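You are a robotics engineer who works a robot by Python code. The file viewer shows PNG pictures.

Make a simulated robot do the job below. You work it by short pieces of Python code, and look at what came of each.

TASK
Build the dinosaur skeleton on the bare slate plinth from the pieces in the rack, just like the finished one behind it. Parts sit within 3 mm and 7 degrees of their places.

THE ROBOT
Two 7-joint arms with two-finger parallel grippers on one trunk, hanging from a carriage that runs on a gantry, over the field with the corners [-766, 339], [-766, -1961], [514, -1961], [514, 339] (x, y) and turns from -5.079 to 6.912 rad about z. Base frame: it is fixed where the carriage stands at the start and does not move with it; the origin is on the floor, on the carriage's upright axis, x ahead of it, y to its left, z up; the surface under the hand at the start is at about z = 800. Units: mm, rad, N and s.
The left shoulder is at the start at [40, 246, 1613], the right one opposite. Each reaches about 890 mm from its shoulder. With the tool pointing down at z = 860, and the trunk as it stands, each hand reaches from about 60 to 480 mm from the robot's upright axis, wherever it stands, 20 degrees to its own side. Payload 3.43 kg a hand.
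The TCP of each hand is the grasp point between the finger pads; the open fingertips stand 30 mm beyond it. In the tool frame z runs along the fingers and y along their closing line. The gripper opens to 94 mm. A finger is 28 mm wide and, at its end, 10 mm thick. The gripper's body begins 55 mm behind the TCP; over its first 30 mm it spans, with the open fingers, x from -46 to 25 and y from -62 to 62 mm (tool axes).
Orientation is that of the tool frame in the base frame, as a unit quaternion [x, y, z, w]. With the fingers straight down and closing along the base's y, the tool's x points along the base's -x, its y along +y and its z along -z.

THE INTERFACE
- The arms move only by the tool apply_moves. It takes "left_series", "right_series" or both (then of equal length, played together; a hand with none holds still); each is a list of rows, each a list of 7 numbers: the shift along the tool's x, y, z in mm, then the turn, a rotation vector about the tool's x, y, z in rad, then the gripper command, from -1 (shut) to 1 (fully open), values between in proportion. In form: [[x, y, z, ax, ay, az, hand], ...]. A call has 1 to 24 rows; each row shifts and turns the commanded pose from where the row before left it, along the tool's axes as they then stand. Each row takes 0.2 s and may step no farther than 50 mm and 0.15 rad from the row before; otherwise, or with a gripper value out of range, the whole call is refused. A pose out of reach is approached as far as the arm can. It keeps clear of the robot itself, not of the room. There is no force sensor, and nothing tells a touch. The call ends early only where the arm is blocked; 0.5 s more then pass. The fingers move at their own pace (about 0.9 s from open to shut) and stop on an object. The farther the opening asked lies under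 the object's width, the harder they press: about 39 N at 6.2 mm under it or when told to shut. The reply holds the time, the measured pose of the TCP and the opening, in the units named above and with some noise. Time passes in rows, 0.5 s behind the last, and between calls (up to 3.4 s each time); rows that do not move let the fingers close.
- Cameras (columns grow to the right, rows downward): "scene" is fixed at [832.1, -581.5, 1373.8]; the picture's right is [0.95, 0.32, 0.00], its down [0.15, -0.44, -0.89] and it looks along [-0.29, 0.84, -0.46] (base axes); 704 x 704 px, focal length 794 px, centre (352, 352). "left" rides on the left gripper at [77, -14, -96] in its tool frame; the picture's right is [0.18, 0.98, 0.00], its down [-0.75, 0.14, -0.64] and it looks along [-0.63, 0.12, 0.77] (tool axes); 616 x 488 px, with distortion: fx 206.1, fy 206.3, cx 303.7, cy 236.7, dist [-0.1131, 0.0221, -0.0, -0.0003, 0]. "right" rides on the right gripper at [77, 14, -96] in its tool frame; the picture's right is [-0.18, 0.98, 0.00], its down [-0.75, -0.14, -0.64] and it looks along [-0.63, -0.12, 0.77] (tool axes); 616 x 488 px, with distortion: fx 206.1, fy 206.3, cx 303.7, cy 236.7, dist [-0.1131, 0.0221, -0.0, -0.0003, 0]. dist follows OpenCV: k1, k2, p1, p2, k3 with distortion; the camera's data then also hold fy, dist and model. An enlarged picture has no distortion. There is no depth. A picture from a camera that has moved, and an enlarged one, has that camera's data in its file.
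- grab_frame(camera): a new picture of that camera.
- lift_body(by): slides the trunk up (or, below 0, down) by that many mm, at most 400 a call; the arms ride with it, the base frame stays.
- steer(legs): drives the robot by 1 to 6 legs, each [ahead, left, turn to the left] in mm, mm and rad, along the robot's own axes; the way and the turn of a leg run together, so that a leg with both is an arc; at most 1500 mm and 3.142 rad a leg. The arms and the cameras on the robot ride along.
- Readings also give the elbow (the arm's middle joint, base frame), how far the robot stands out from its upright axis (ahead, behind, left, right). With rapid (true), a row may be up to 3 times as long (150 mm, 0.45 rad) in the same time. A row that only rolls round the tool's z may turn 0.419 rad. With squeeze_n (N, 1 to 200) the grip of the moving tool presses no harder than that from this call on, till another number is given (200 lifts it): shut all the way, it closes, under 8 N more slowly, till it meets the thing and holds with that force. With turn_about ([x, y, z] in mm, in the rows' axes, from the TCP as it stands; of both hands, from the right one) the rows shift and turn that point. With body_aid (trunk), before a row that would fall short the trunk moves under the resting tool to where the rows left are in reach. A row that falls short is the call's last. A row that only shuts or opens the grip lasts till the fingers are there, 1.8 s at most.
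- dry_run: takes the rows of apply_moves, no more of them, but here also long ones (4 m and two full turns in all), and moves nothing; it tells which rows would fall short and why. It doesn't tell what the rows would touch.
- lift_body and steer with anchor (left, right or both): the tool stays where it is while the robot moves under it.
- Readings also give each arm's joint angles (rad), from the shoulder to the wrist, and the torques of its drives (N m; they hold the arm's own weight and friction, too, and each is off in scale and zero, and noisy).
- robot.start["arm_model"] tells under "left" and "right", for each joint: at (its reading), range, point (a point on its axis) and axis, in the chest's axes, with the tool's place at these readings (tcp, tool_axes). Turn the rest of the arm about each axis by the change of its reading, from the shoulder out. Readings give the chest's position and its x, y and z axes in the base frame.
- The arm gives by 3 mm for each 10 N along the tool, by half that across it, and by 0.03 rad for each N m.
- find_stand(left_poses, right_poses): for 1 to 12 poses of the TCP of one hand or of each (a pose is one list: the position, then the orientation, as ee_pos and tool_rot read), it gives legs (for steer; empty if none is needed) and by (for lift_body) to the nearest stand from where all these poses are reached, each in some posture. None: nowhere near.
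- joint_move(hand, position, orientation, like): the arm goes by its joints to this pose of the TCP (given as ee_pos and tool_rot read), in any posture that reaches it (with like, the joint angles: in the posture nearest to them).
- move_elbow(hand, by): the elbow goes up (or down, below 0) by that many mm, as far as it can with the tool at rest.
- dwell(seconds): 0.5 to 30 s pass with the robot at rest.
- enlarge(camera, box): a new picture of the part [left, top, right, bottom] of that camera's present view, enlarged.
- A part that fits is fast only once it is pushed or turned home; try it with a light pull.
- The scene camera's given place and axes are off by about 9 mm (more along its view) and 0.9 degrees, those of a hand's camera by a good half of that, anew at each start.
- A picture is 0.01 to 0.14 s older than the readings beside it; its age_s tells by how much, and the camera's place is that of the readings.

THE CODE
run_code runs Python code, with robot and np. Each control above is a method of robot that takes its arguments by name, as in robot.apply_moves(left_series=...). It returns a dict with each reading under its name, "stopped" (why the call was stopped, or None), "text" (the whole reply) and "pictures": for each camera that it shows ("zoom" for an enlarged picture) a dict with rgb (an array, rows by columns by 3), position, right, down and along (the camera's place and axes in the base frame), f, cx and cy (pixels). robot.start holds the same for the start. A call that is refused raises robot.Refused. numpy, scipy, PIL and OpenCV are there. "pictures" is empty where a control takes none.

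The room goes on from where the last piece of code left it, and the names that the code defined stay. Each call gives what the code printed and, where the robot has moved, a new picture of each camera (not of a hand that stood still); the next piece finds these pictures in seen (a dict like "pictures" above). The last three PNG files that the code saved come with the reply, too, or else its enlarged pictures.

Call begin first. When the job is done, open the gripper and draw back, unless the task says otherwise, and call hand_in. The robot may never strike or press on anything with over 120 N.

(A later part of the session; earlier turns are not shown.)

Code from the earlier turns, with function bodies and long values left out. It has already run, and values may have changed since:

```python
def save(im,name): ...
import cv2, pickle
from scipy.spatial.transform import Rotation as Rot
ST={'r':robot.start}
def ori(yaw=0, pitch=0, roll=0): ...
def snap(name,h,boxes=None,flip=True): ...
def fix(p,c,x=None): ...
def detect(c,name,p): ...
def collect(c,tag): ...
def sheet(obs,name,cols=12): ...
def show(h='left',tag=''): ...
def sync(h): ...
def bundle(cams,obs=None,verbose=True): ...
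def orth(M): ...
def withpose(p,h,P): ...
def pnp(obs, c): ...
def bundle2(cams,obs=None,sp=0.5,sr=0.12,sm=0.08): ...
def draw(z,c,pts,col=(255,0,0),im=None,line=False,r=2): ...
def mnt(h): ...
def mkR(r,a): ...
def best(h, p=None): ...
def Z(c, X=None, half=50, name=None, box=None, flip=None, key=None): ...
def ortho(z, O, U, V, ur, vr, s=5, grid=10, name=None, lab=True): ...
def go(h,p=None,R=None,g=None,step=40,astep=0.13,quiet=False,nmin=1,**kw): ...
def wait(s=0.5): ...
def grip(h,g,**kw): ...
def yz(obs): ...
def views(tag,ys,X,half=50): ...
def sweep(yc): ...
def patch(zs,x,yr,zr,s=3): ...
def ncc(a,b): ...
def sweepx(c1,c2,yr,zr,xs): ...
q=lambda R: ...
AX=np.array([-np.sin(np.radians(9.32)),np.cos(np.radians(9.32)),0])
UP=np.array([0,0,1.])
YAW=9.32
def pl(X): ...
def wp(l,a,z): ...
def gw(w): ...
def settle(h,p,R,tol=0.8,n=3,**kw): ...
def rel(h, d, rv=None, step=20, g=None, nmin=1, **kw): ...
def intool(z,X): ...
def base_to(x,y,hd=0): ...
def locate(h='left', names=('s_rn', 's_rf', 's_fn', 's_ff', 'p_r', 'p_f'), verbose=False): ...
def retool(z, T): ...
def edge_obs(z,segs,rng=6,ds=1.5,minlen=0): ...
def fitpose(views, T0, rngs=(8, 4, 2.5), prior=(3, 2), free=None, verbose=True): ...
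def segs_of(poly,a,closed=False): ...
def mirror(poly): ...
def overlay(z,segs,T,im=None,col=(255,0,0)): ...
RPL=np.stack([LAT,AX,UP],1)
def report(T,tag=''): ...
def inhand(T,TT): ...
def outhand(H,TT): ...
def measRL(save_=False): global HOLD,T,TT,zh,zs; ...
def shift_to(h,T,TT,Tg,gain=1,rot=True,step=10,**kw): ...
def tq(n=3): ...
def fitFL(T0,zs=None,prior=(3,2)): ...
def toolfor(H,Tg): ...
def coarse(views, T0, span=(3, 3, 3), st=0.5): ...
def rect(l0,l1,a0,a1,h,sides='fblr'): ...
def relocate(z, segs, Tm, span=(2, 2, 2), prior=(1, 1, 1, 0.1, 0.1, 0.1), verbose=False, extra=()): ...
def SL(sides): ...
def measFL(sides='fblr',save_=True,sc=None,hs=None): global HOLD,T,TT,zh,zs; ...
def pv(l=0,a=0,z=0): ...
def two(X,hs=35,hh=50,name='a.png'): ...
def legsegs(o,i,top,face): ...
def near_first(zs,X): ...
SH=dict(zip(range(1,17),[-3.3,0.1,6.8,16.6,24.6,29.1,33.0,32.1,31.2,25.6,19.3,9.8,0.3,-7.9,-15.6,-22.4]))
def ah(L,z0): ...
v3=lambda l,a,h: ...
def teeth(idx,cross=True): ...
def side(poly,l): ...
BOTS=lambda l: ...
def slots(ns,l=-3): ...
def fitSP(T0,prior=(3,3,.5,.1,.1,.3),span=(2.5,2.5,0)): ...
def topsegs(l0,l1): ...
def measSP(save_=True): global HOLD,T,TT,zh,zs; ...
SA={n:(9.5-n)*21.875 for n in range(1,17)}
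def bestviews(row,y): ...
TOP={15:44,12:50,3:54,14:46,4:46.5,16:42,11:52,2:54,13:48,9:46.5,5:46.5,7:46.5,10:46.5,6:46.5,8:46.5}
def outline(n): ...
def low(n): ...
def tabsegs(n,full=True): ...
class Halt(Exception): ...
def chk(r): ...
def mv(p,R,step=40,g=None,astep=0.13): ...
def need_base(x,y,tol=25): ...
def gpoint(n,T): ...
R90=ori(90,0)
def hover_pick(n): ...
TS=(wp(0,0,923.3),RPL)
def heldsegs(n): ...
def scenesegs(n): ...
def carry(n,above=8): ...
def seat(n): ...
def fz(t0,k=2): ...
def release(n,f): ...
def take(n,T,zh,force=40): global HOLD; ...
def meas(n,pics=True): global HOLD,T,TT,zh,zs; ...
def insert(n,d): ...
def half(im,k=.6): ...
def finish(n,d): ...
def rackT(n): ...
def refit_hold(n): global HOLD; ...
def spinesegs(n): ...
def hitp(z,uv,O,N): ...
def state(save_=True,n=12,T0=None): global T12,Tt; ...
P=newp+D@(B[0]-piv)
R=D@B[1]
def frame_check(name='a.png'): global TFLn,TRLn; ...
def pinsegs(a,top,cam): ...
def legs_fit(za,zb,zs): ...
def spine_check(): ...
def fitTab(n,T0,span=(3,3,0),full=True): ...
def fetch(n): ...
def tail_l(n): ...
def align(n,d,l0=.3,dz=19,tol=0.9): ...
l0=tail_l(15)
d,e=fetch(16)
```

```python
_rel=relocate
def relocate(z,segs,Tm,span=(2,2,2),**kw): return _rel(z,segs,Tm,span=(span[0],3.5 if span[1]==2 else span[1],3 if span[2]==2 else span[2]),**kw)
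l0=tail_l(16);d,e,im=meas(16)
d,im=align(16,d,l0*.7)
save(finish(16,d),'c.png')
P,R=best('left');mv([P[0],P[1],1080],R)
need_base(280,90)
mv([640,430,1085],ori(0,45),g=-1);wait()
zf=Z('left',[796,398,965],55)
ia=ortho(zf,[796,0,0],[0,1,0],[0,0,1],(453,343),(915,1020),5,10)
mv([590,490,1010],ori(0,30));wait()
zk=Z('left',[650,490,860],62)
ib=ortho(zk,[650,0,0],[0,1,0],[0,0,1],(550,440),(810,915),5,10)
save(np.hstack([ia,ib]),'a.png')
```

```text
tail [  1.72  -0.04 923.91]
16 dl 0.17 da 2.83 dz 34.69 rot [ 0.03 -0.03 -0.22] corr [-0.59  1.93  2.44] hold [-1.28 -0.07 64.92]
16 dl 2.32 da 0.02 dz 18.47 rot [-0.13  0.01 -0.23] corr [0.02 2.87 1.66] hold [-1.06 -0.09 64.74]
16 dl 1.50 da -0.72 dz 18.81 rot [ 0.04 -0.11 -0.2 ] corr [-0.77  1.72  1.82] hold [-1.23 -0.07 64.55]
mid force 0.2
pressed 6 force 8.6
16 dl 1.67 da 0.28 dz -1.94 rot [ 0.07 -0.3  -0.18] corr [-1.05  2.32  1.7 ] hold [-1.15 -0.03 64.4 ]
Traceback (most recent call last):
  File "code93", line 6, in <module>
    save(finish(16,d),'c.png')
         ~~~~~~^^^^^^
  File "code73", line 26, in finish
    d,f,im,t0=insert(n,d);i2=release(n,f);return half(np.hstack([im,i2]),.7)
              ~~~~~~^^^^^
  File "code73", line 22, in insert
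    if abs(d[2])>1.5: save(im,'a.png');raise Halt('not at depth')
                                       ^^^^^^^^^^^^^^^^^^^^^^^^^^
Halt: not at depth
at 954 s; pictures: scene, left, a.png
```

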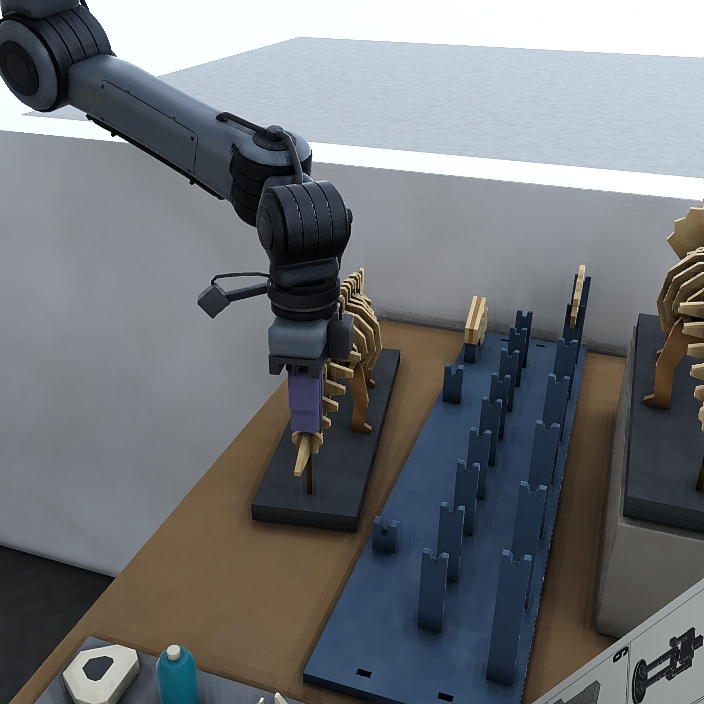

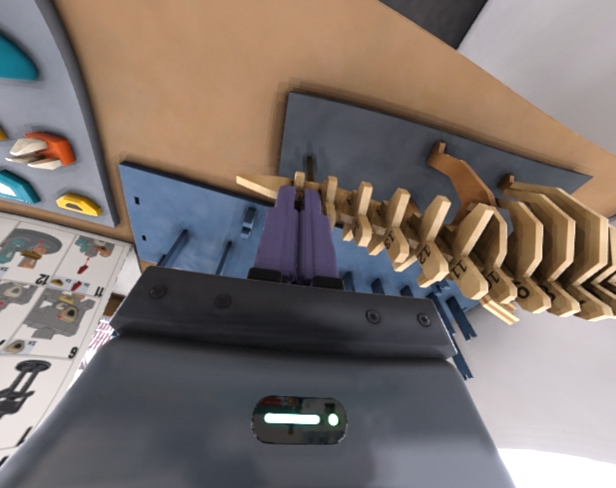

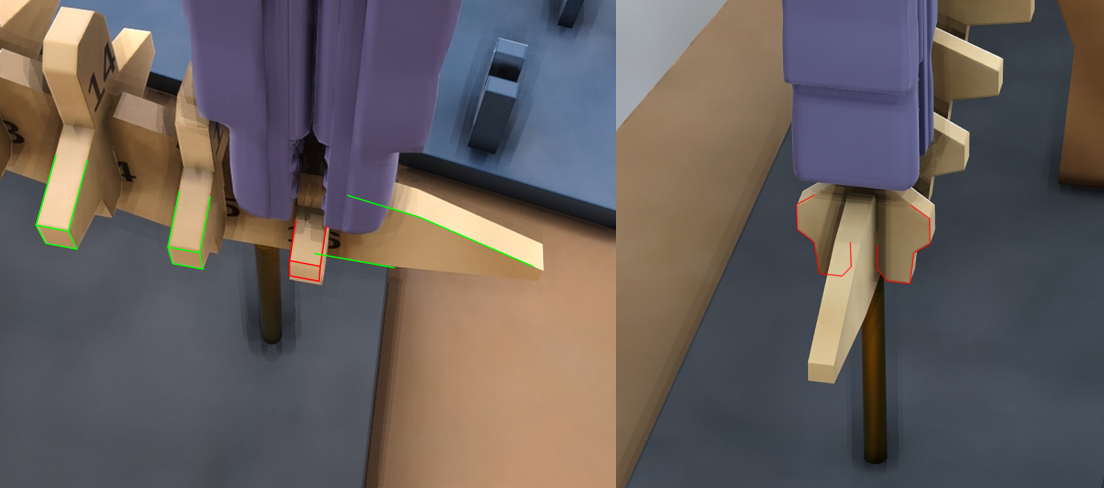

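```python
i2=release(16,8.6)
P,R=best('left');mv([P[0],P[1],1080],R)
print(tail_l(16))
need_base(280,90)
mv([640,430,1085],ori(0,45),g=-1);wait()
zf=Z('left',[796,398,965],55)
ia=ortho(zf,[796,0,0],[0,1,0],[0,0,1],(453,343),(915,1020),5,10)
mv([620,490,1040],ori(0,25));wait()
zk=Z('left',[650,490,860],62)
ib=ortho(zk,[650,0,0],[0,1,0],[0,0,1],(550,440),(810,915),5,10)
save(np.hstack([ia,ib]),'a.png');save(i2,'c.png')
```

```text
tail [  1.69  -0.03 923.66]
1.6937184524019038
base [279.6, 95.0, 1586.7] [281.3, 94.2, -0.007]
at 967 s; pictures: scene, right, left, a.png, c.png
```

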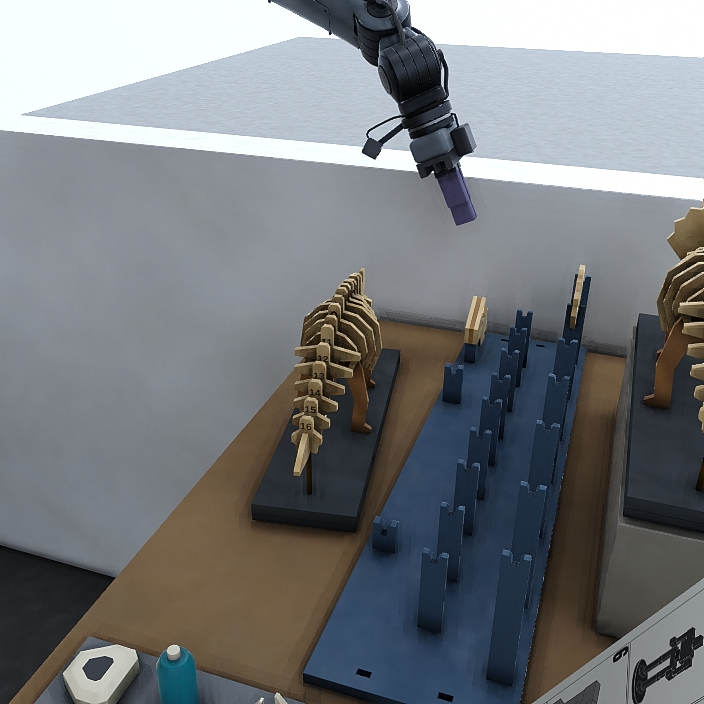

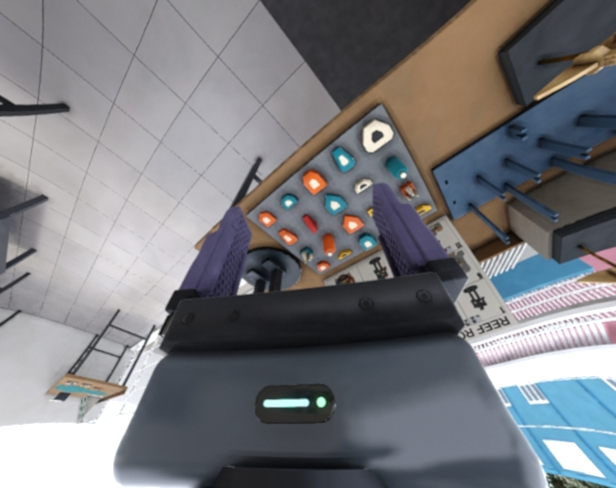

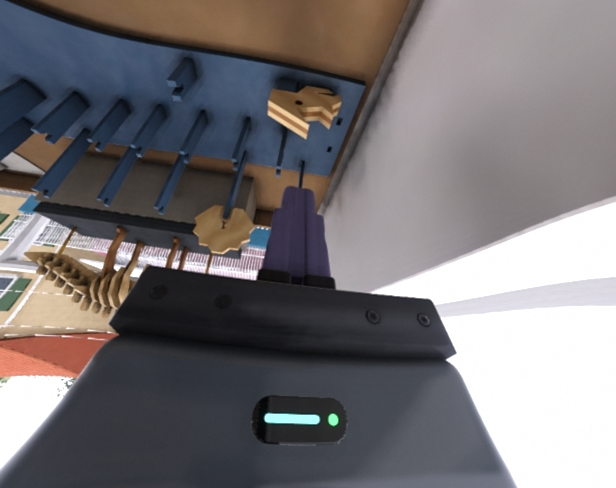

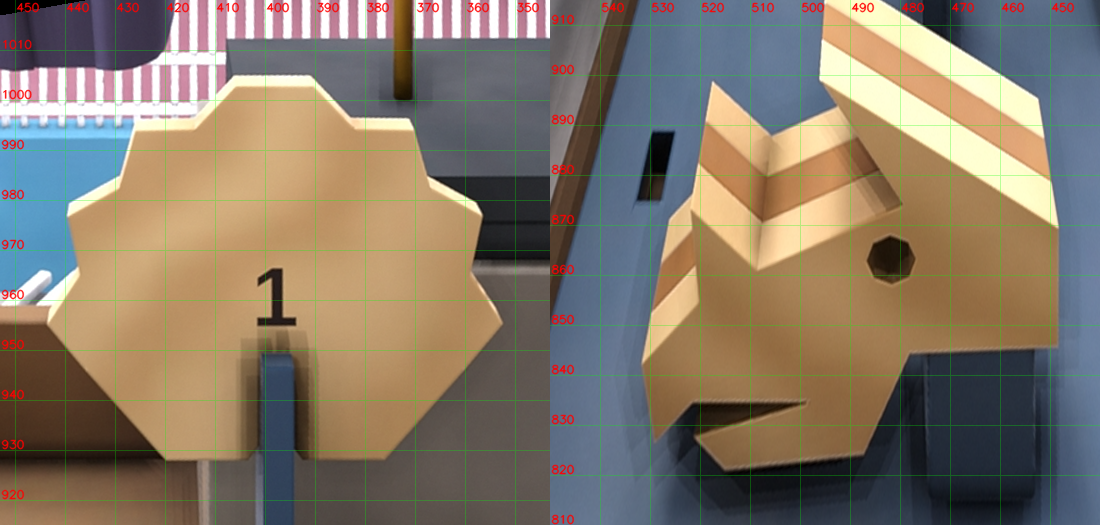

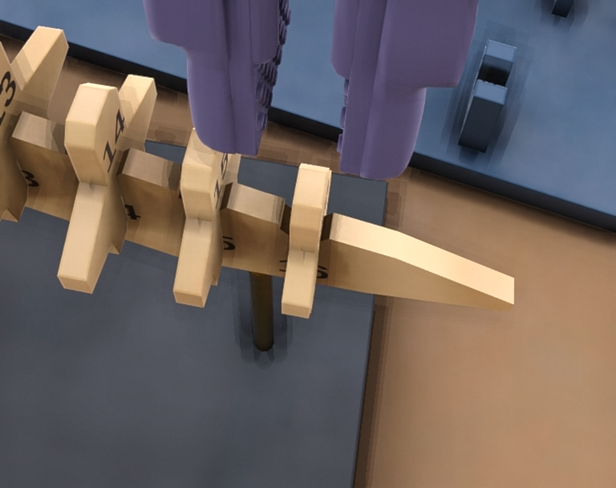

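```python
SKp=[(-15.5,0),(-15.5,24.3),(32,53.8)]
SK_h=side(SKp,-9)+side(SKp,9)+[(v3(-9,*p),v3(9,*p)) for p in SKp]
SK_side=side([(14,-.5),(-15.5,0),(-15.5,24.3),(32,53.8),(15.6,29),(44.6,16),(57.7,28.1),(56.3,9.5),(67.5,-2.9),(65.3,-18.7)],-9)+side([(51,-24.2),(23.4,-21),(14,-.5)],-9)
mv([659,440,1040],R90,g=gw(32))
mv([659,465,935],R90,step=20);wait()
zh=Z('left',[659,465,870],60);zs=Z('scene',[659,465,865],40)
TK=(np.array([659,464,845.2]),np.eye(3));V=[(zh,SK_h),(zk,SK_side),(zs,SK_h)]
TK=fitpose(V,coarse(V,TK,(2,2,2)),rngs=(6,4,2.5),prior=(2,2,2,.3,.3,.3));print(TK[0],np.degrees(Rot.from_matrix(TK[1]).as_rotvec()))
def fitK(T0,span=(2.4,2.4,0),S=None):
    S=S or SK_h;zh=Z('left',T0[0]+[0,-5,22],60);V=[(zh,S)]
    T=fitpose(V,coarse(V,T0,span,.4),rngs=(3.5,2.5),prior=(1.5,1.5,.01,.02,.02,.02));print('skull',T[0]);return T,zh
T,zh=fitK((TK[0],np.eye(3)))
save(np.hstack([overlay(zh,SK_h,T),cv2.resize(overlay(zs,SK_h,TK),(488,488))]),'a.png')
```

```text
fit n [72, 188, 62] med px 0.32
[659.1  463.96 844.86] [ 0.36 -0.02  0.19]
fit n [112] med px 0.38
skull [658.19 463.56 844.86]
at 972 s; pictures: scene, left, a.png
```

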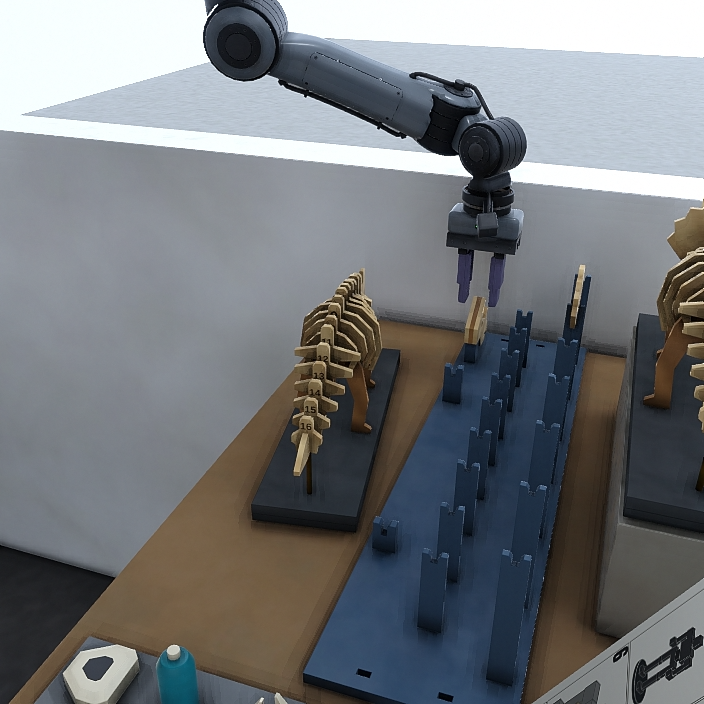

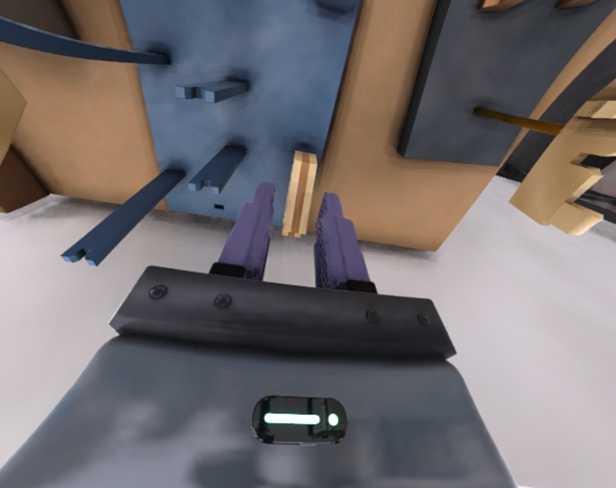

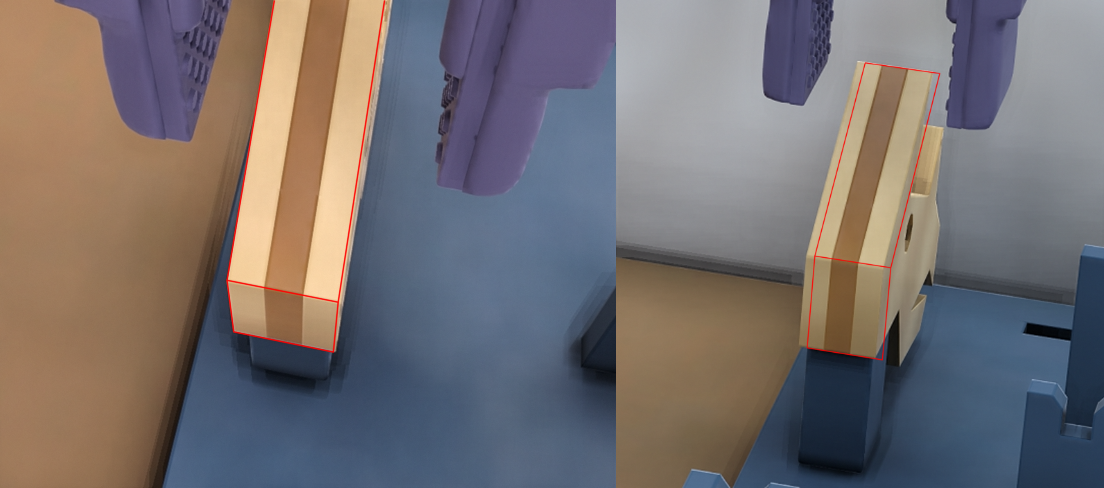

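```python
GK=np.array([0,1,50.])
chk(rel('left',T[0]+GK-zh['tcp'][0],step=8));wait()
for i in range(3):
    T,zh=fitK(T);e=intool(zh,T[0]+GK);print(e)
    if np.abs(T[0]-TK[0]).max()>3.5: raise Halt('fit off')
    if abs(e[1])<0.8 and abs(e[0])<2 and abs(e[2])<1.2: break
    chk(rel('left',zh['tcp'][1]@e));wait()
w=grip('left',-1,squeeze_n=40);print('width',wait()['left_width'])
t0=tq(2)
chk(rel('left',[0,0,7],step=2));print(tq(2)-t0)
chk(rel('left',[0,0,14],step=3));print(tq(2)-t0)
chk(rel('left',[0,0,30],step=8));wait()
HK=(np.array([e[0],0,e[2]])+R90.T@(-GK),R90.T);B=best('left')
T,zh=fitK(outhand(HK,B),span=(1.2,1.2,0));HK=inhand(T,zh['tcp']);print(HK[0])
zs=Z('scene',[659,465,880],45)
save(np.hstack([overlay(zh,SK_h,T),cv2.resize(zs['rgb'],(488,488))]),'a.png')
```

```text
fit n [110] med px 0.62
skull [659.41 462.58 844.86]
[-0.49 -2.5  -0.55]
fit n [106] med px 0.66
skull [659.39 463.23 844.86]
[-0.01 -0.72 -0.21]
width 17.7
[-0.28  0.94  0.52 -0.15  0.18 -0.2   0.  ]
[-0.12  0.07 -0.07  0.41  0.04  0.03  0.02]
fit n [84] med px 0.7
skull [659.74 462.4  896.07]
[ 1.71 -0.38 49.79]
at 983 s; pictures: scene, left, a.png
```

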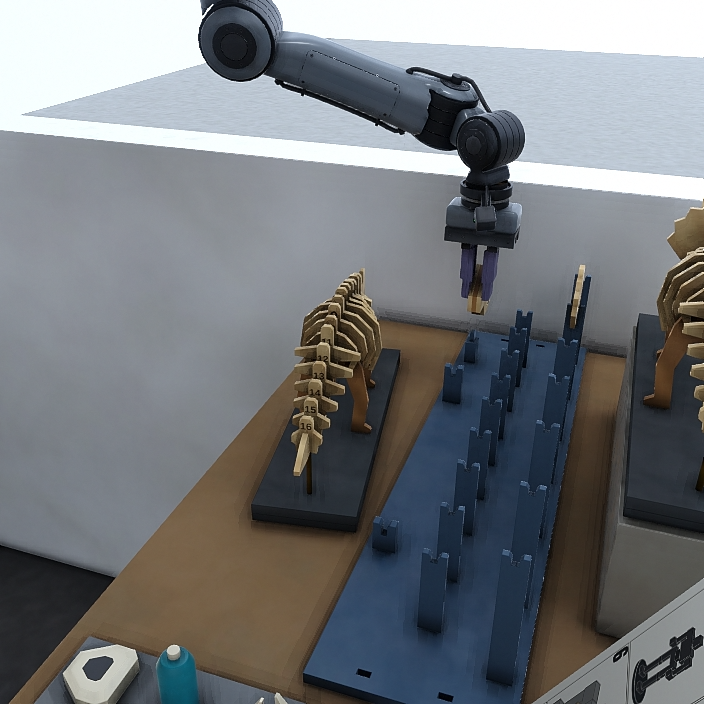

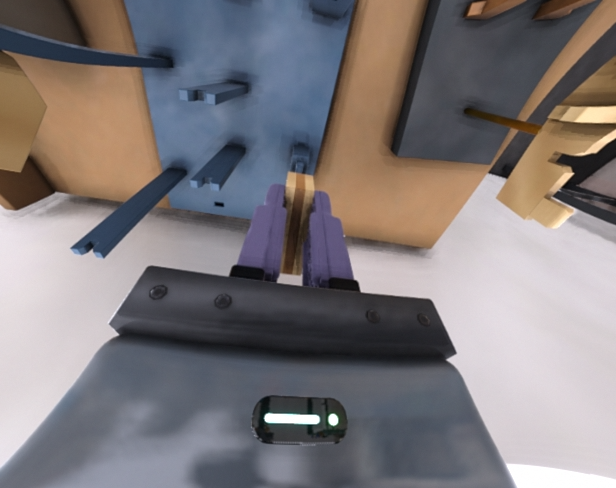

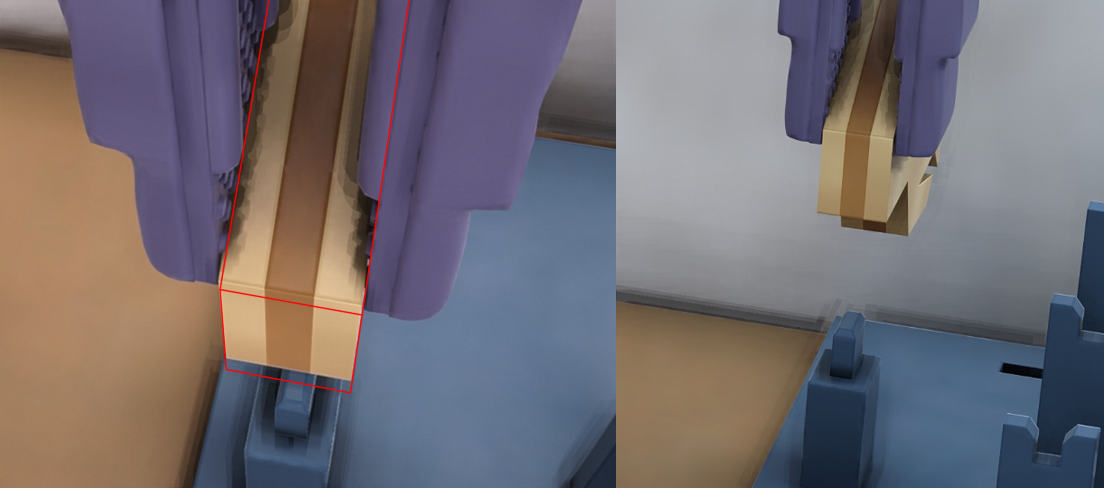

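```python
mv([659,440,1090],R90,step=30)
mv([640,330,1090],ori(12,0));wait()
B=best('left');T0=outhand(HK,B)
zs=Z('scene',T0[0]+T0[1]@[0,20,20],45)
SK_side2=[(A*[-1,1,1],Bq*[-1,1,1]) for A,Bq in SK_side]
V=[(zs,SK_side2)];Tk=fitpose(V,coarse(V,T0,(0,4,3)),rngs=(6,4,2.5),prior=(.02,3,3,3,.02,.02))
w=ST['r']['left_width']/2
FS=[(v3(s*14,-w-5,4),v3(s*14,-w-5,24)) for s in(-1,1)]+[(v3(-10,-w-7.5,29.3),v3(10,-w-7.5,29.3))]
V=[(zs,FS)];Tf=fitpose(V,coarse(V,B,(3,0,3)),rngs=(5,3),prior=(2,.02,2,.02,.02,.02))
print('finger corr',(Tf[0]-B[0])@B[1]);H=inhand(Tk,Tf);print('hold',H[0],np.degrees(Rot.from_matrix(R90@H[1]).as_rotvec()),'was',HK[0])
save(overlay(zs,FS,Tf,overlay(zs,SK_side2,Tk),(0,255,0)),'a.png')
SK_b=side(SKp[:2],-9.1)+side(SKp[:2],9.1)+[(v3(-9,*p),v3(9,*p)) for p in SKp[:2]]+side(SKp[:2],-3.2)+side(SKp[:2],3.2)
zh=Z('left',T0[0]+T0[1]@[0,-10,15],50);save(overlay(zh,SK_b,outhand(H,zh['tcp'])),'b.png')
```

```text
fit n [168] med px 0.23
fit n [28] med px 0.27
finger corr [ 0.3  -0.04  2.24]
hold [ 0.46 -0.61 47.42] [ 0.44 -0.3   0.  ] was [ 1.71 -0.38 49.79]
at 989 s; pictures: scene, left, a.png, b.png
```

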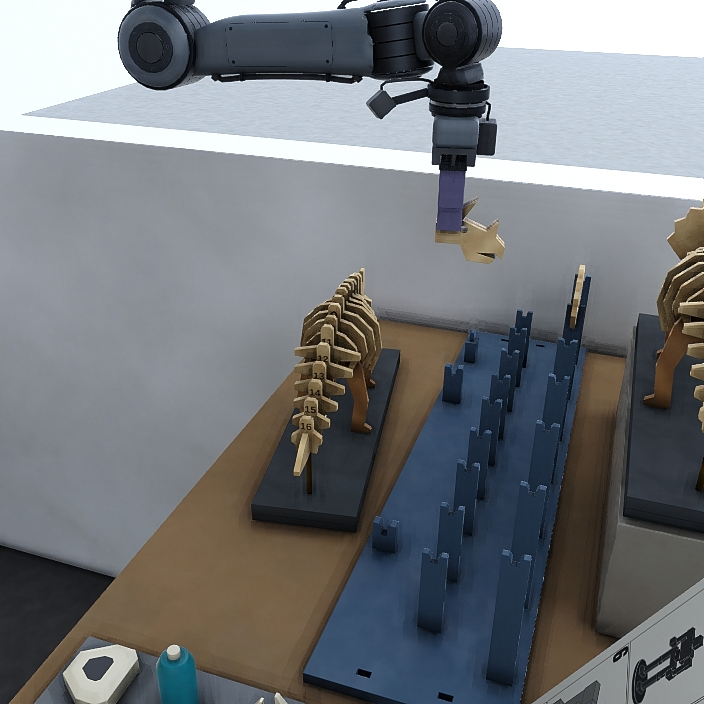

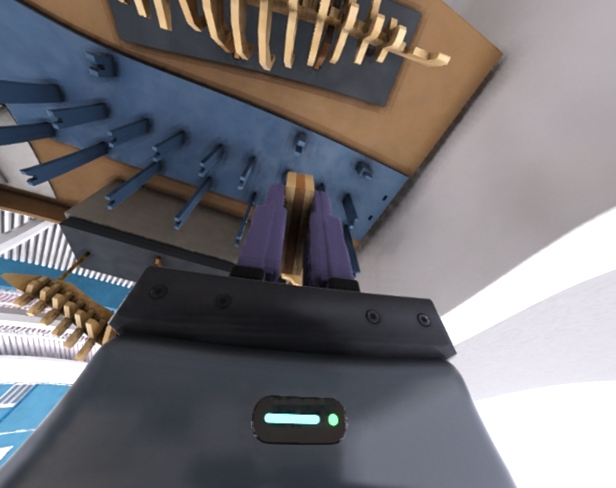

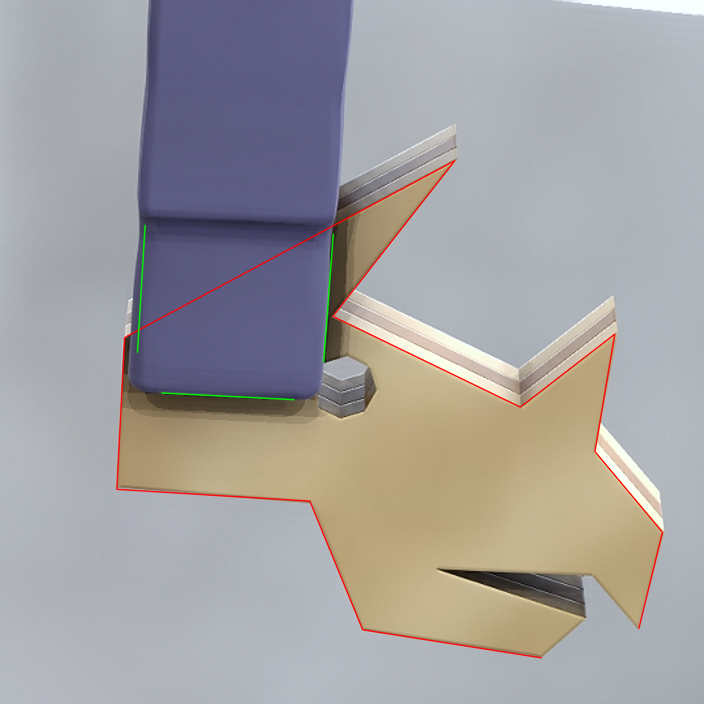

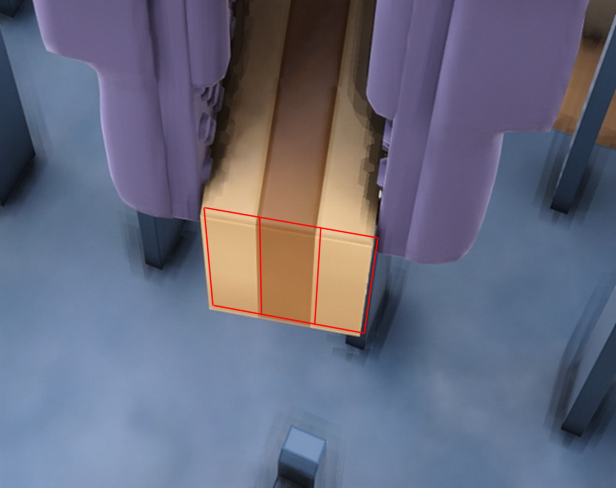

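```python
H=(np.array([.8,0,48.5]),R90.T);T0=outhand(H,zh['tcp']);V=[(zh,SK_b)]
Tk=fitpose(V,coarse(V,T0,(1,1,0),.3),rngs=(3,2.5),prior=(1,1,.01,.02,.02,.02));HK=inhand(Tk,zh['tcp']);print(HK[0])
R99=ori(90+YAW,0);PEGA=214.8
mv(wp(40,180,1090),R99)
base_to(235,150)
P,R=toolfor(HK,(wp(0,PEGA+35,957),RPL))
mv([P[0],P[1],1085],R99);mv(P,R99,step=12);wait();print(ST['r']['left_elbow'])
PEG=[(207.8,9.6),(207.8,23.6),(210.3,26.9),(219.3,26.9)]
NOSE=side([(191.4,9.6),(207.8,9.6)],-3)+side([(191.4,9.6),(207.8,9.6)],3)+[(v3(-3,191.4,9.6),v3(3,191.4,9.6))]+side(PEG[:2],-3)+side(PEG[:2],3)+[(v3(-2.5,*p),v3(2.5,*p)) for p in PEG[:2]]
zh=Z('left',wp(0,205,945),50);zs=Z('scene',wp(0,215,955),35)
save(np.hstack([overlay(zh,NOSE,TS),cv2.resize(overlay(zs,NOSE,TS),(488,488))]),'a.png')
```

```text
fit n [87] med px 0.41
[ 0.68 -0.11 48.5 ]
base [234.9, 148.4, 1586.0] [229.8, 147.8, -0.005]
[152.7, 358.9, 1269.9]
at 997 s; pictures: scene, right, left, a.png
```

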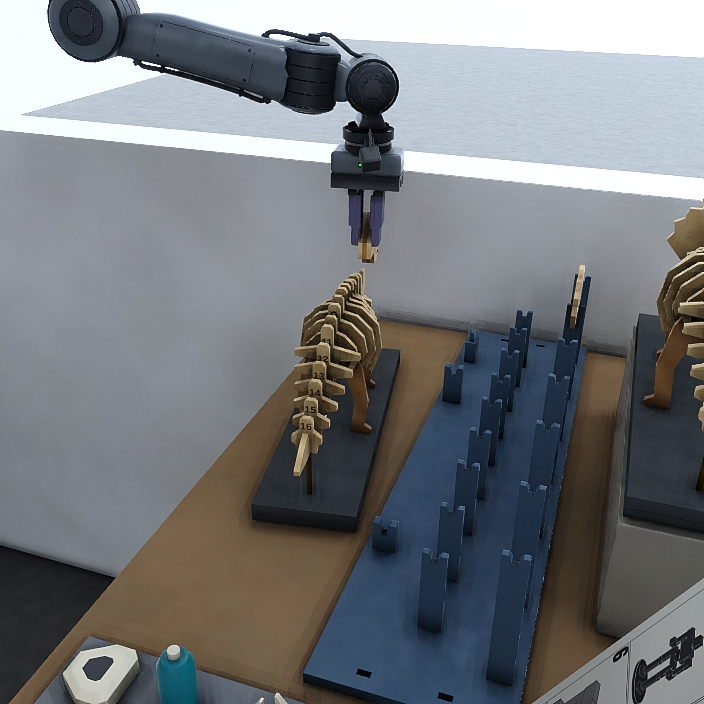

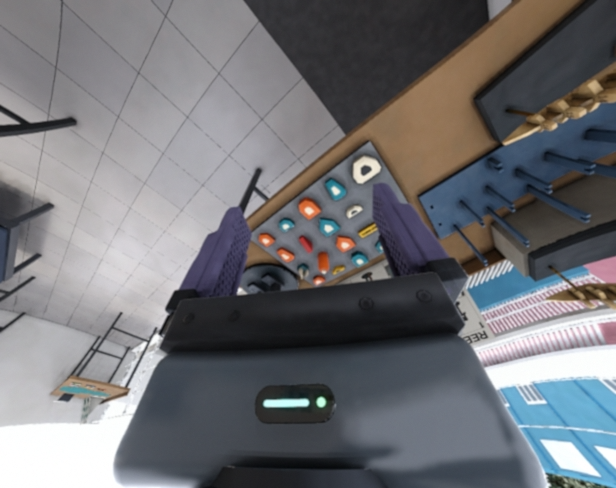

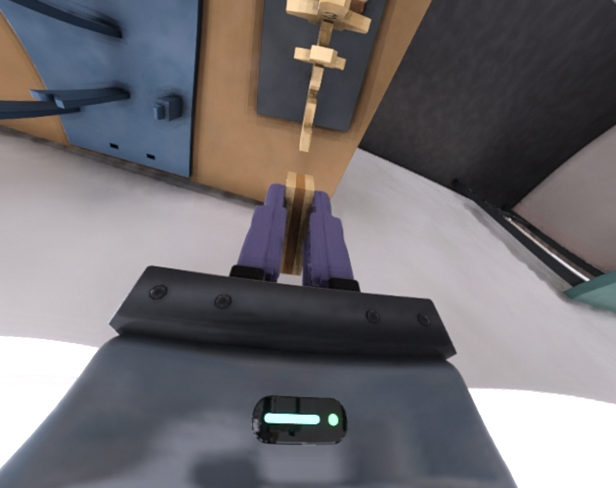

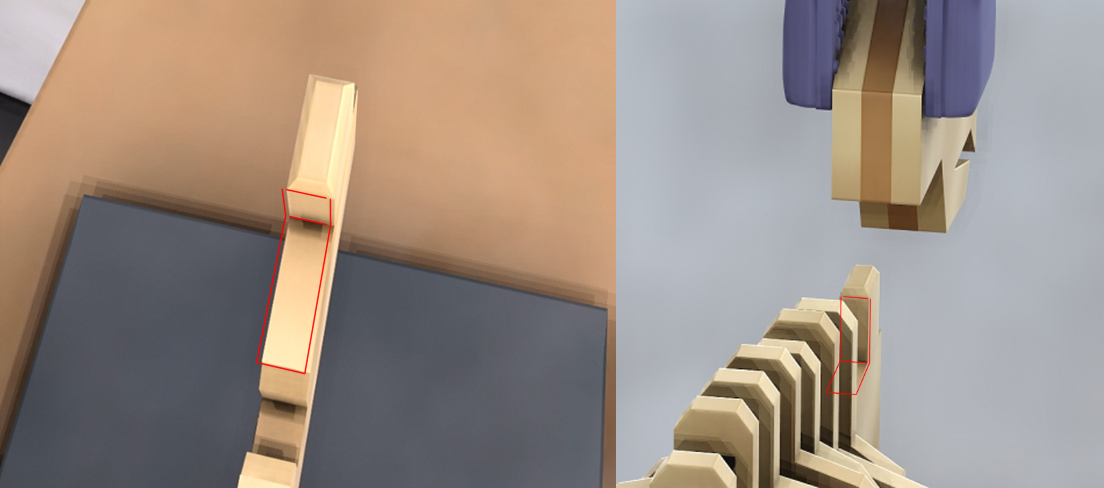

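```python
TT=_rel(zh,NOSE,TS,span=(2,3,0),prior=(1.5,1.5,.01,.02,.02,.02),verbose=True);print('corr',(TT[0]-zh['tcp'][0])@RPL)
Tk=outhand(HK,TT);print('skull',pl(Tk[0]))
i1=overlay(retool(zh,TT),NOSE,TS)
# piece 2's tab as a further landmark
def toptab(k):
    t=SH[k]-14+TOP[k];pr=[(-7,t-3.7),(-4,t),(4,t),(7,t-3.7)]
    return segs_of(pr,SA[k]-3)+segs_of(pr,SA[k]+3)+[(v3(l,SA[k]-3,h),v3(l,SA[k]+3,h)) for l,h in pr]
z2=retool(Z('left',wp(0,SA[2]+5,960),55),TT);V=[(z2,toptab(2))]
T2=fitpose(V,coarse(V,TS,(2,2,0),.4),rngs=(3,2.5),prior=(1.5,1.5,.01,.02,.02,.02));o2=(T2[0]-TS[0])@RPL;print('tab 2 offset',o2)
LM=[(A+o2,Bq+o2) for A,Bq in toptab(2)]+side([(191.4,9.6),(197,9.6)],-3)+side([(191.4,9.6),(197,9.6)],3)+[(v3(-3,191.4,9.6),v3(3,191.4,9.6))]
d=pl(Tk[0])-[0,PEGA,955.5]
chk(rel('left',pv(*(-d)),step=8));wait()
def measK():
    global TT,Tk
    zh=Z('left',wp(0,182,955),55);TT=_rel(zh,LM,TS,span=(2,3,0),prior=(1.5,1.5,.01,.02,.02,.02),verbose=True);zh=retool(zh,TT);Tk=outhand(HK,TT)
    d=pl(Tk[0])-[0,PEGA,932.9];print('skull d',d,'rot',np.degrees(Rot.from_matrix(RPL.T@Tk[1]).as_rotvec()))
    zs=Z('scene',wp(0,205,950),30)
    return d,np.hstack([overlay(zh,SK_b,Tk,overlay(zh,LM,TS),(0,255,0)),cv2.resize(overlay(zs,NOSE,TS,overlay(zs,SK_b,Tk,None,(0,160,0))),(488,488))])
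d,im=measK();save(im,'a.png');save(np.hstack([i1,overlay(z2,toptab(2),T2)]),'b.png')
```

```text
fit n [48] med px 0.27
corr [-0.53 -0.12  0.  ]
skull [ -0.12 249.75 957.75]
fit n [35] med px 0.47
tab 2 offset [ 0.41  0.   -0.  ]
fit n [45] med px 0.34
skull d [-1.25  0.2  21.36] rot [-0.07  0.06  0.  ]
at 999 s; pictures: scene, left, a.png, b.png
```

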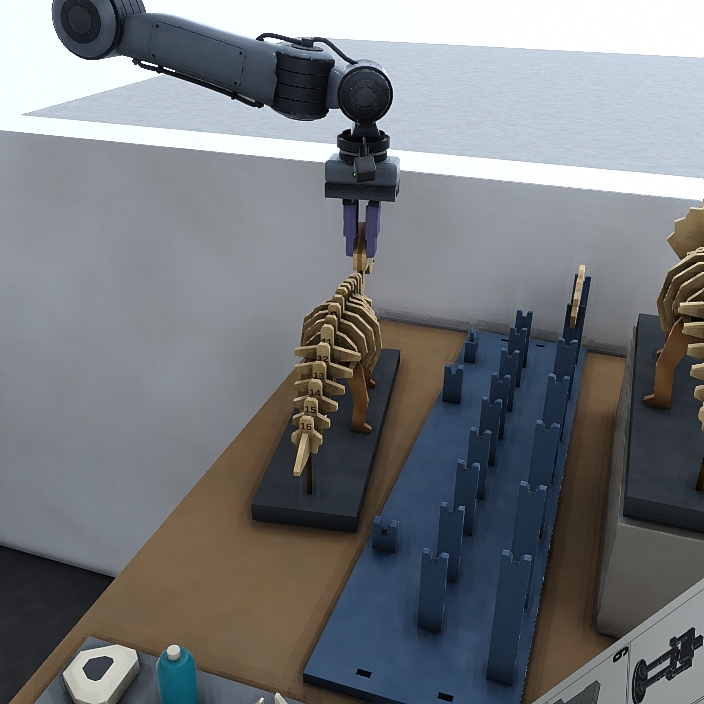

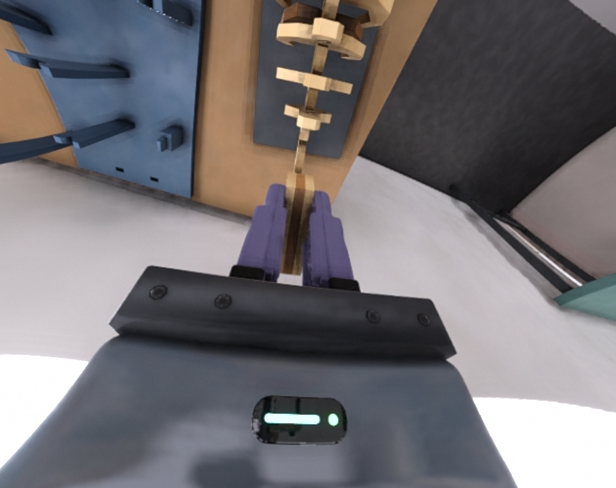

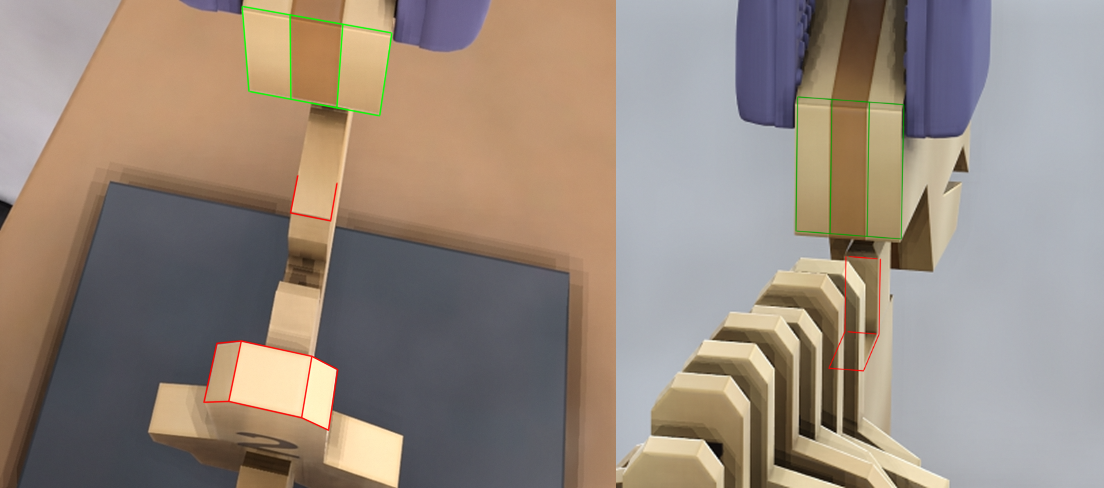

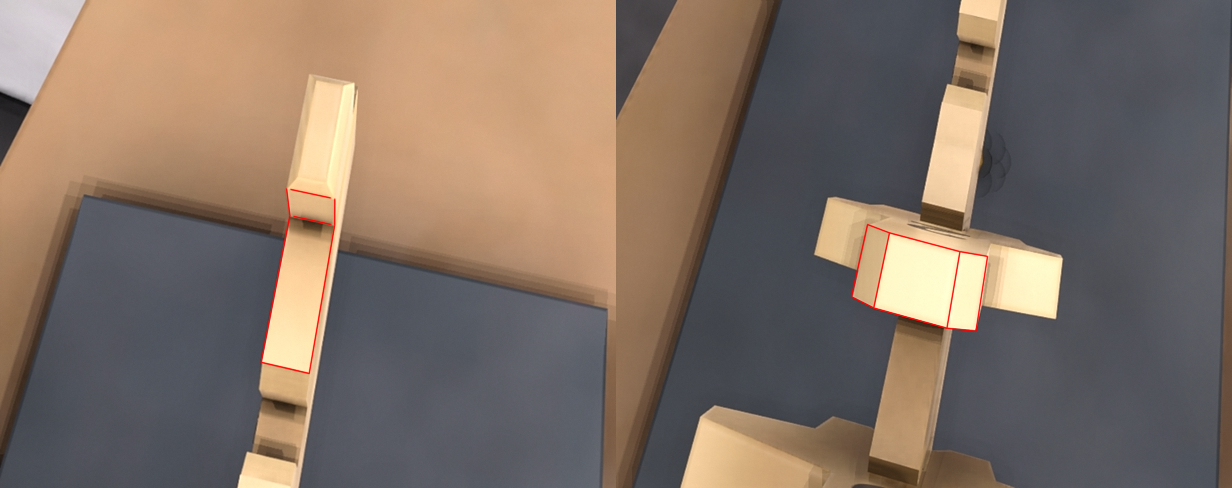

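```python
t0=tq(2)
for i in range(4):
    chk(rel('left',pv(-d[0],-d[1],18.8-d[2]),step=2));wait();d,im=measK()
    if abs(d[0])<.55 and abs(d[1])<.6: break
print('f',fz(t0))
if abs(d[0])<.8 and abs(d[1])<.8:
    chk(rel('left',pv(-.5*d[0],-.5*d[1],12.5-d[2]),step=1.2));f=fz(t0);print('f',f);d,im=measK()
save(im,'a.png')
```

```text
fit n [46] med px 0.28
skull d [ 0.46 -0.51 18.76] rot [-0.07  0.04 -0.02]
f -0.42647058823529543
f -0.13235294117647037
fit n [44] med px 0.41
skull d [ 0.38 -0.78 13.92] rot [-0.06  0.07 -0.05]
at 1004 s; pictures: scene, left, a.png
```

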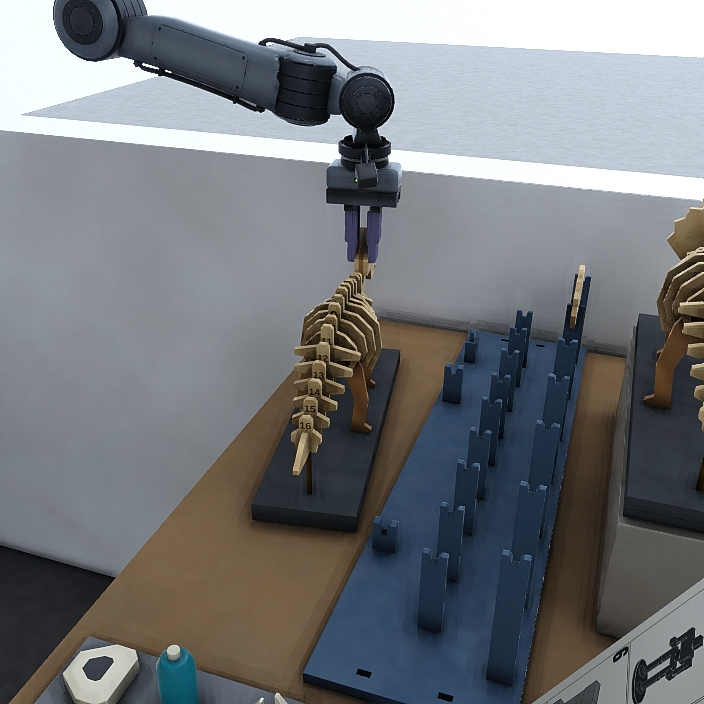

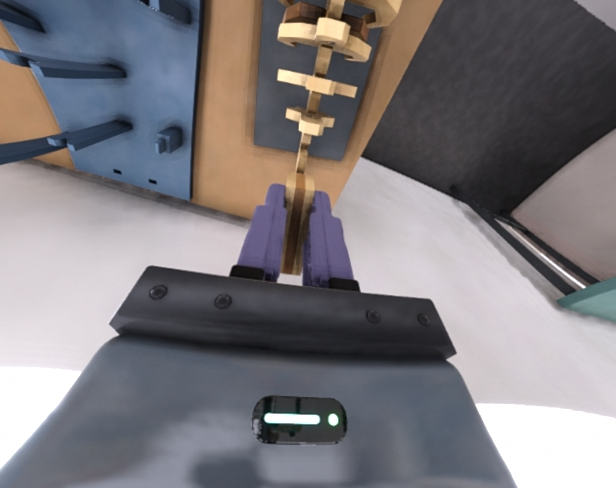

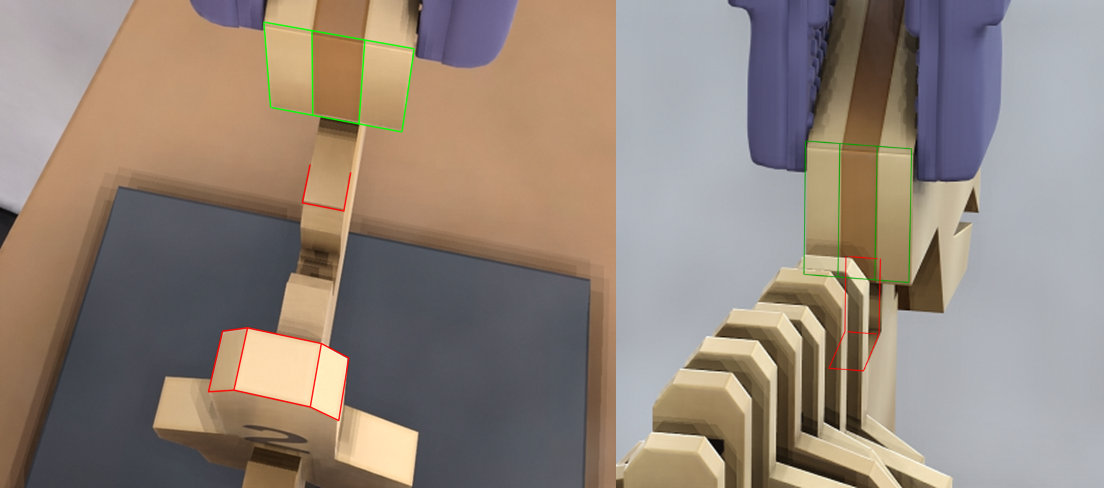

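```python
chk(rel('left',pv(0,0,-7),step=1.5));f=fz(t0);print('f',f)
if f<2.5:
    chk(rel('left',pv(0,0,-5),step=1.5));f=fz(t0);d,im=measK();print('f',f)
    k=0
    while f<1.8 and k<4:
        chk(rel('left',pv(0,0,-1.3),step=1.5));f=fz(t0);k+=1;print('f',f,pl(best('left')[0]))
d,im=measK();save(im,'a.png');print(tail_l(16))
```

```text
f 0.279411764705879
fit n [44] med px 0.5
skull d [ 0.06 -1.02  2.25] rot [-0.01  0.04 -0.09]
f 0.6323529411764701
f 1.9852941176470555 [  0.19 216.52 983.  ]
fit n [42] med px 0.48
skull d [ 0.04 -1.02  1.61] rot [-0.01  0.11 -0.06]
tail [  0.88  -0.06 924.22]
0.8847027885480571
at 1010 s; pictures: scene, left, a.png
```

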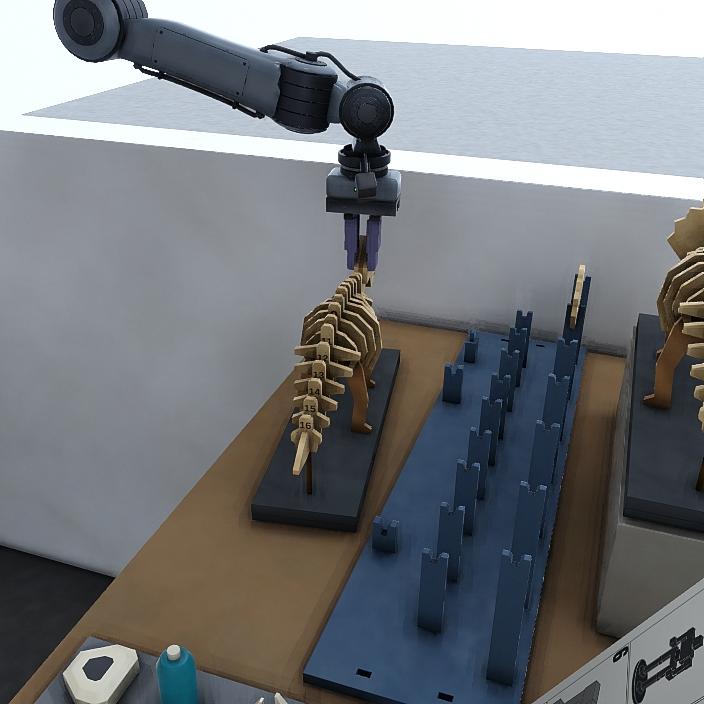

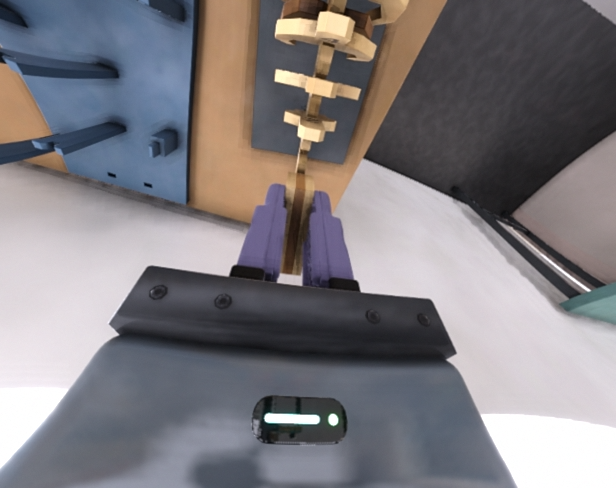

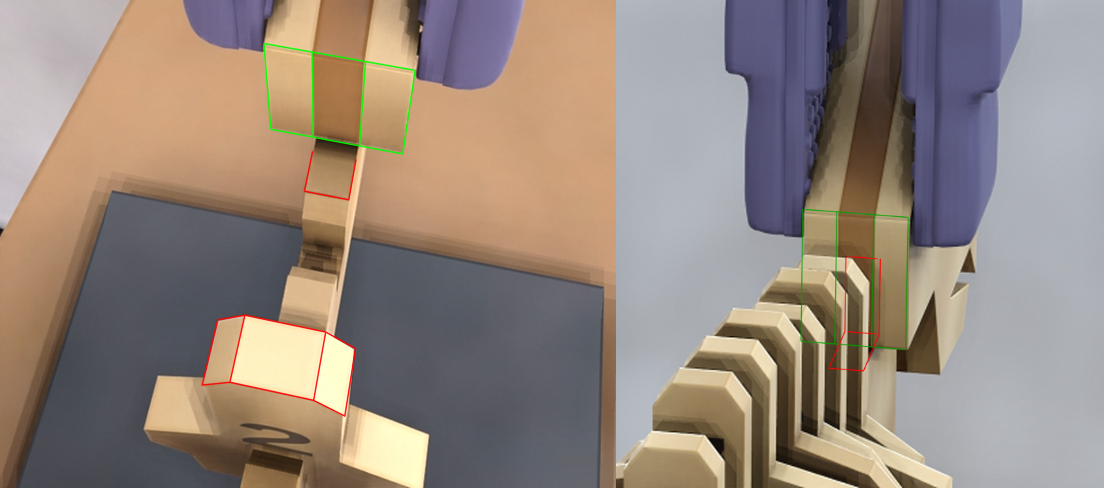

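```python
chk(rel('left',pv(0,0,-1.3),step=1.5));f=fz(t0);print('f',f,pl(best('left')[0]));d,im=measK();tail_l(16)
chk(rel('left',pv(0,0,1.3),step=1.5));print(fz(t0))
grip('left',gw(30));print(wait()['left_width'])
chk(rel('left',[0,0,30],step=5));chk(rel('left',[0,0,45],step=25))
mv(wp(-50,215,1060),ori(YAW,25),g=-1)
mv(wp(-105,235,990),ori(YAW,48));wait()
z=Z('left',wp(-9,220,935),60)
ortho(z,wp(-9.1,0,0),AX,UP,(295,155),(895,995),7,10,'a.png')
```

```text
f 4.058823529411762 [  0.83 216.07 982.28]
fit n [44] med px 0.54
skull d [ 0.04 -1.31  0.89] rot [ 0.04  0.03 -0.05]
tail [  0.41  -0.15 927.4 ]
3.5147058823529367
29.7
at 1021 s; pictures: scene, left, a.png
```

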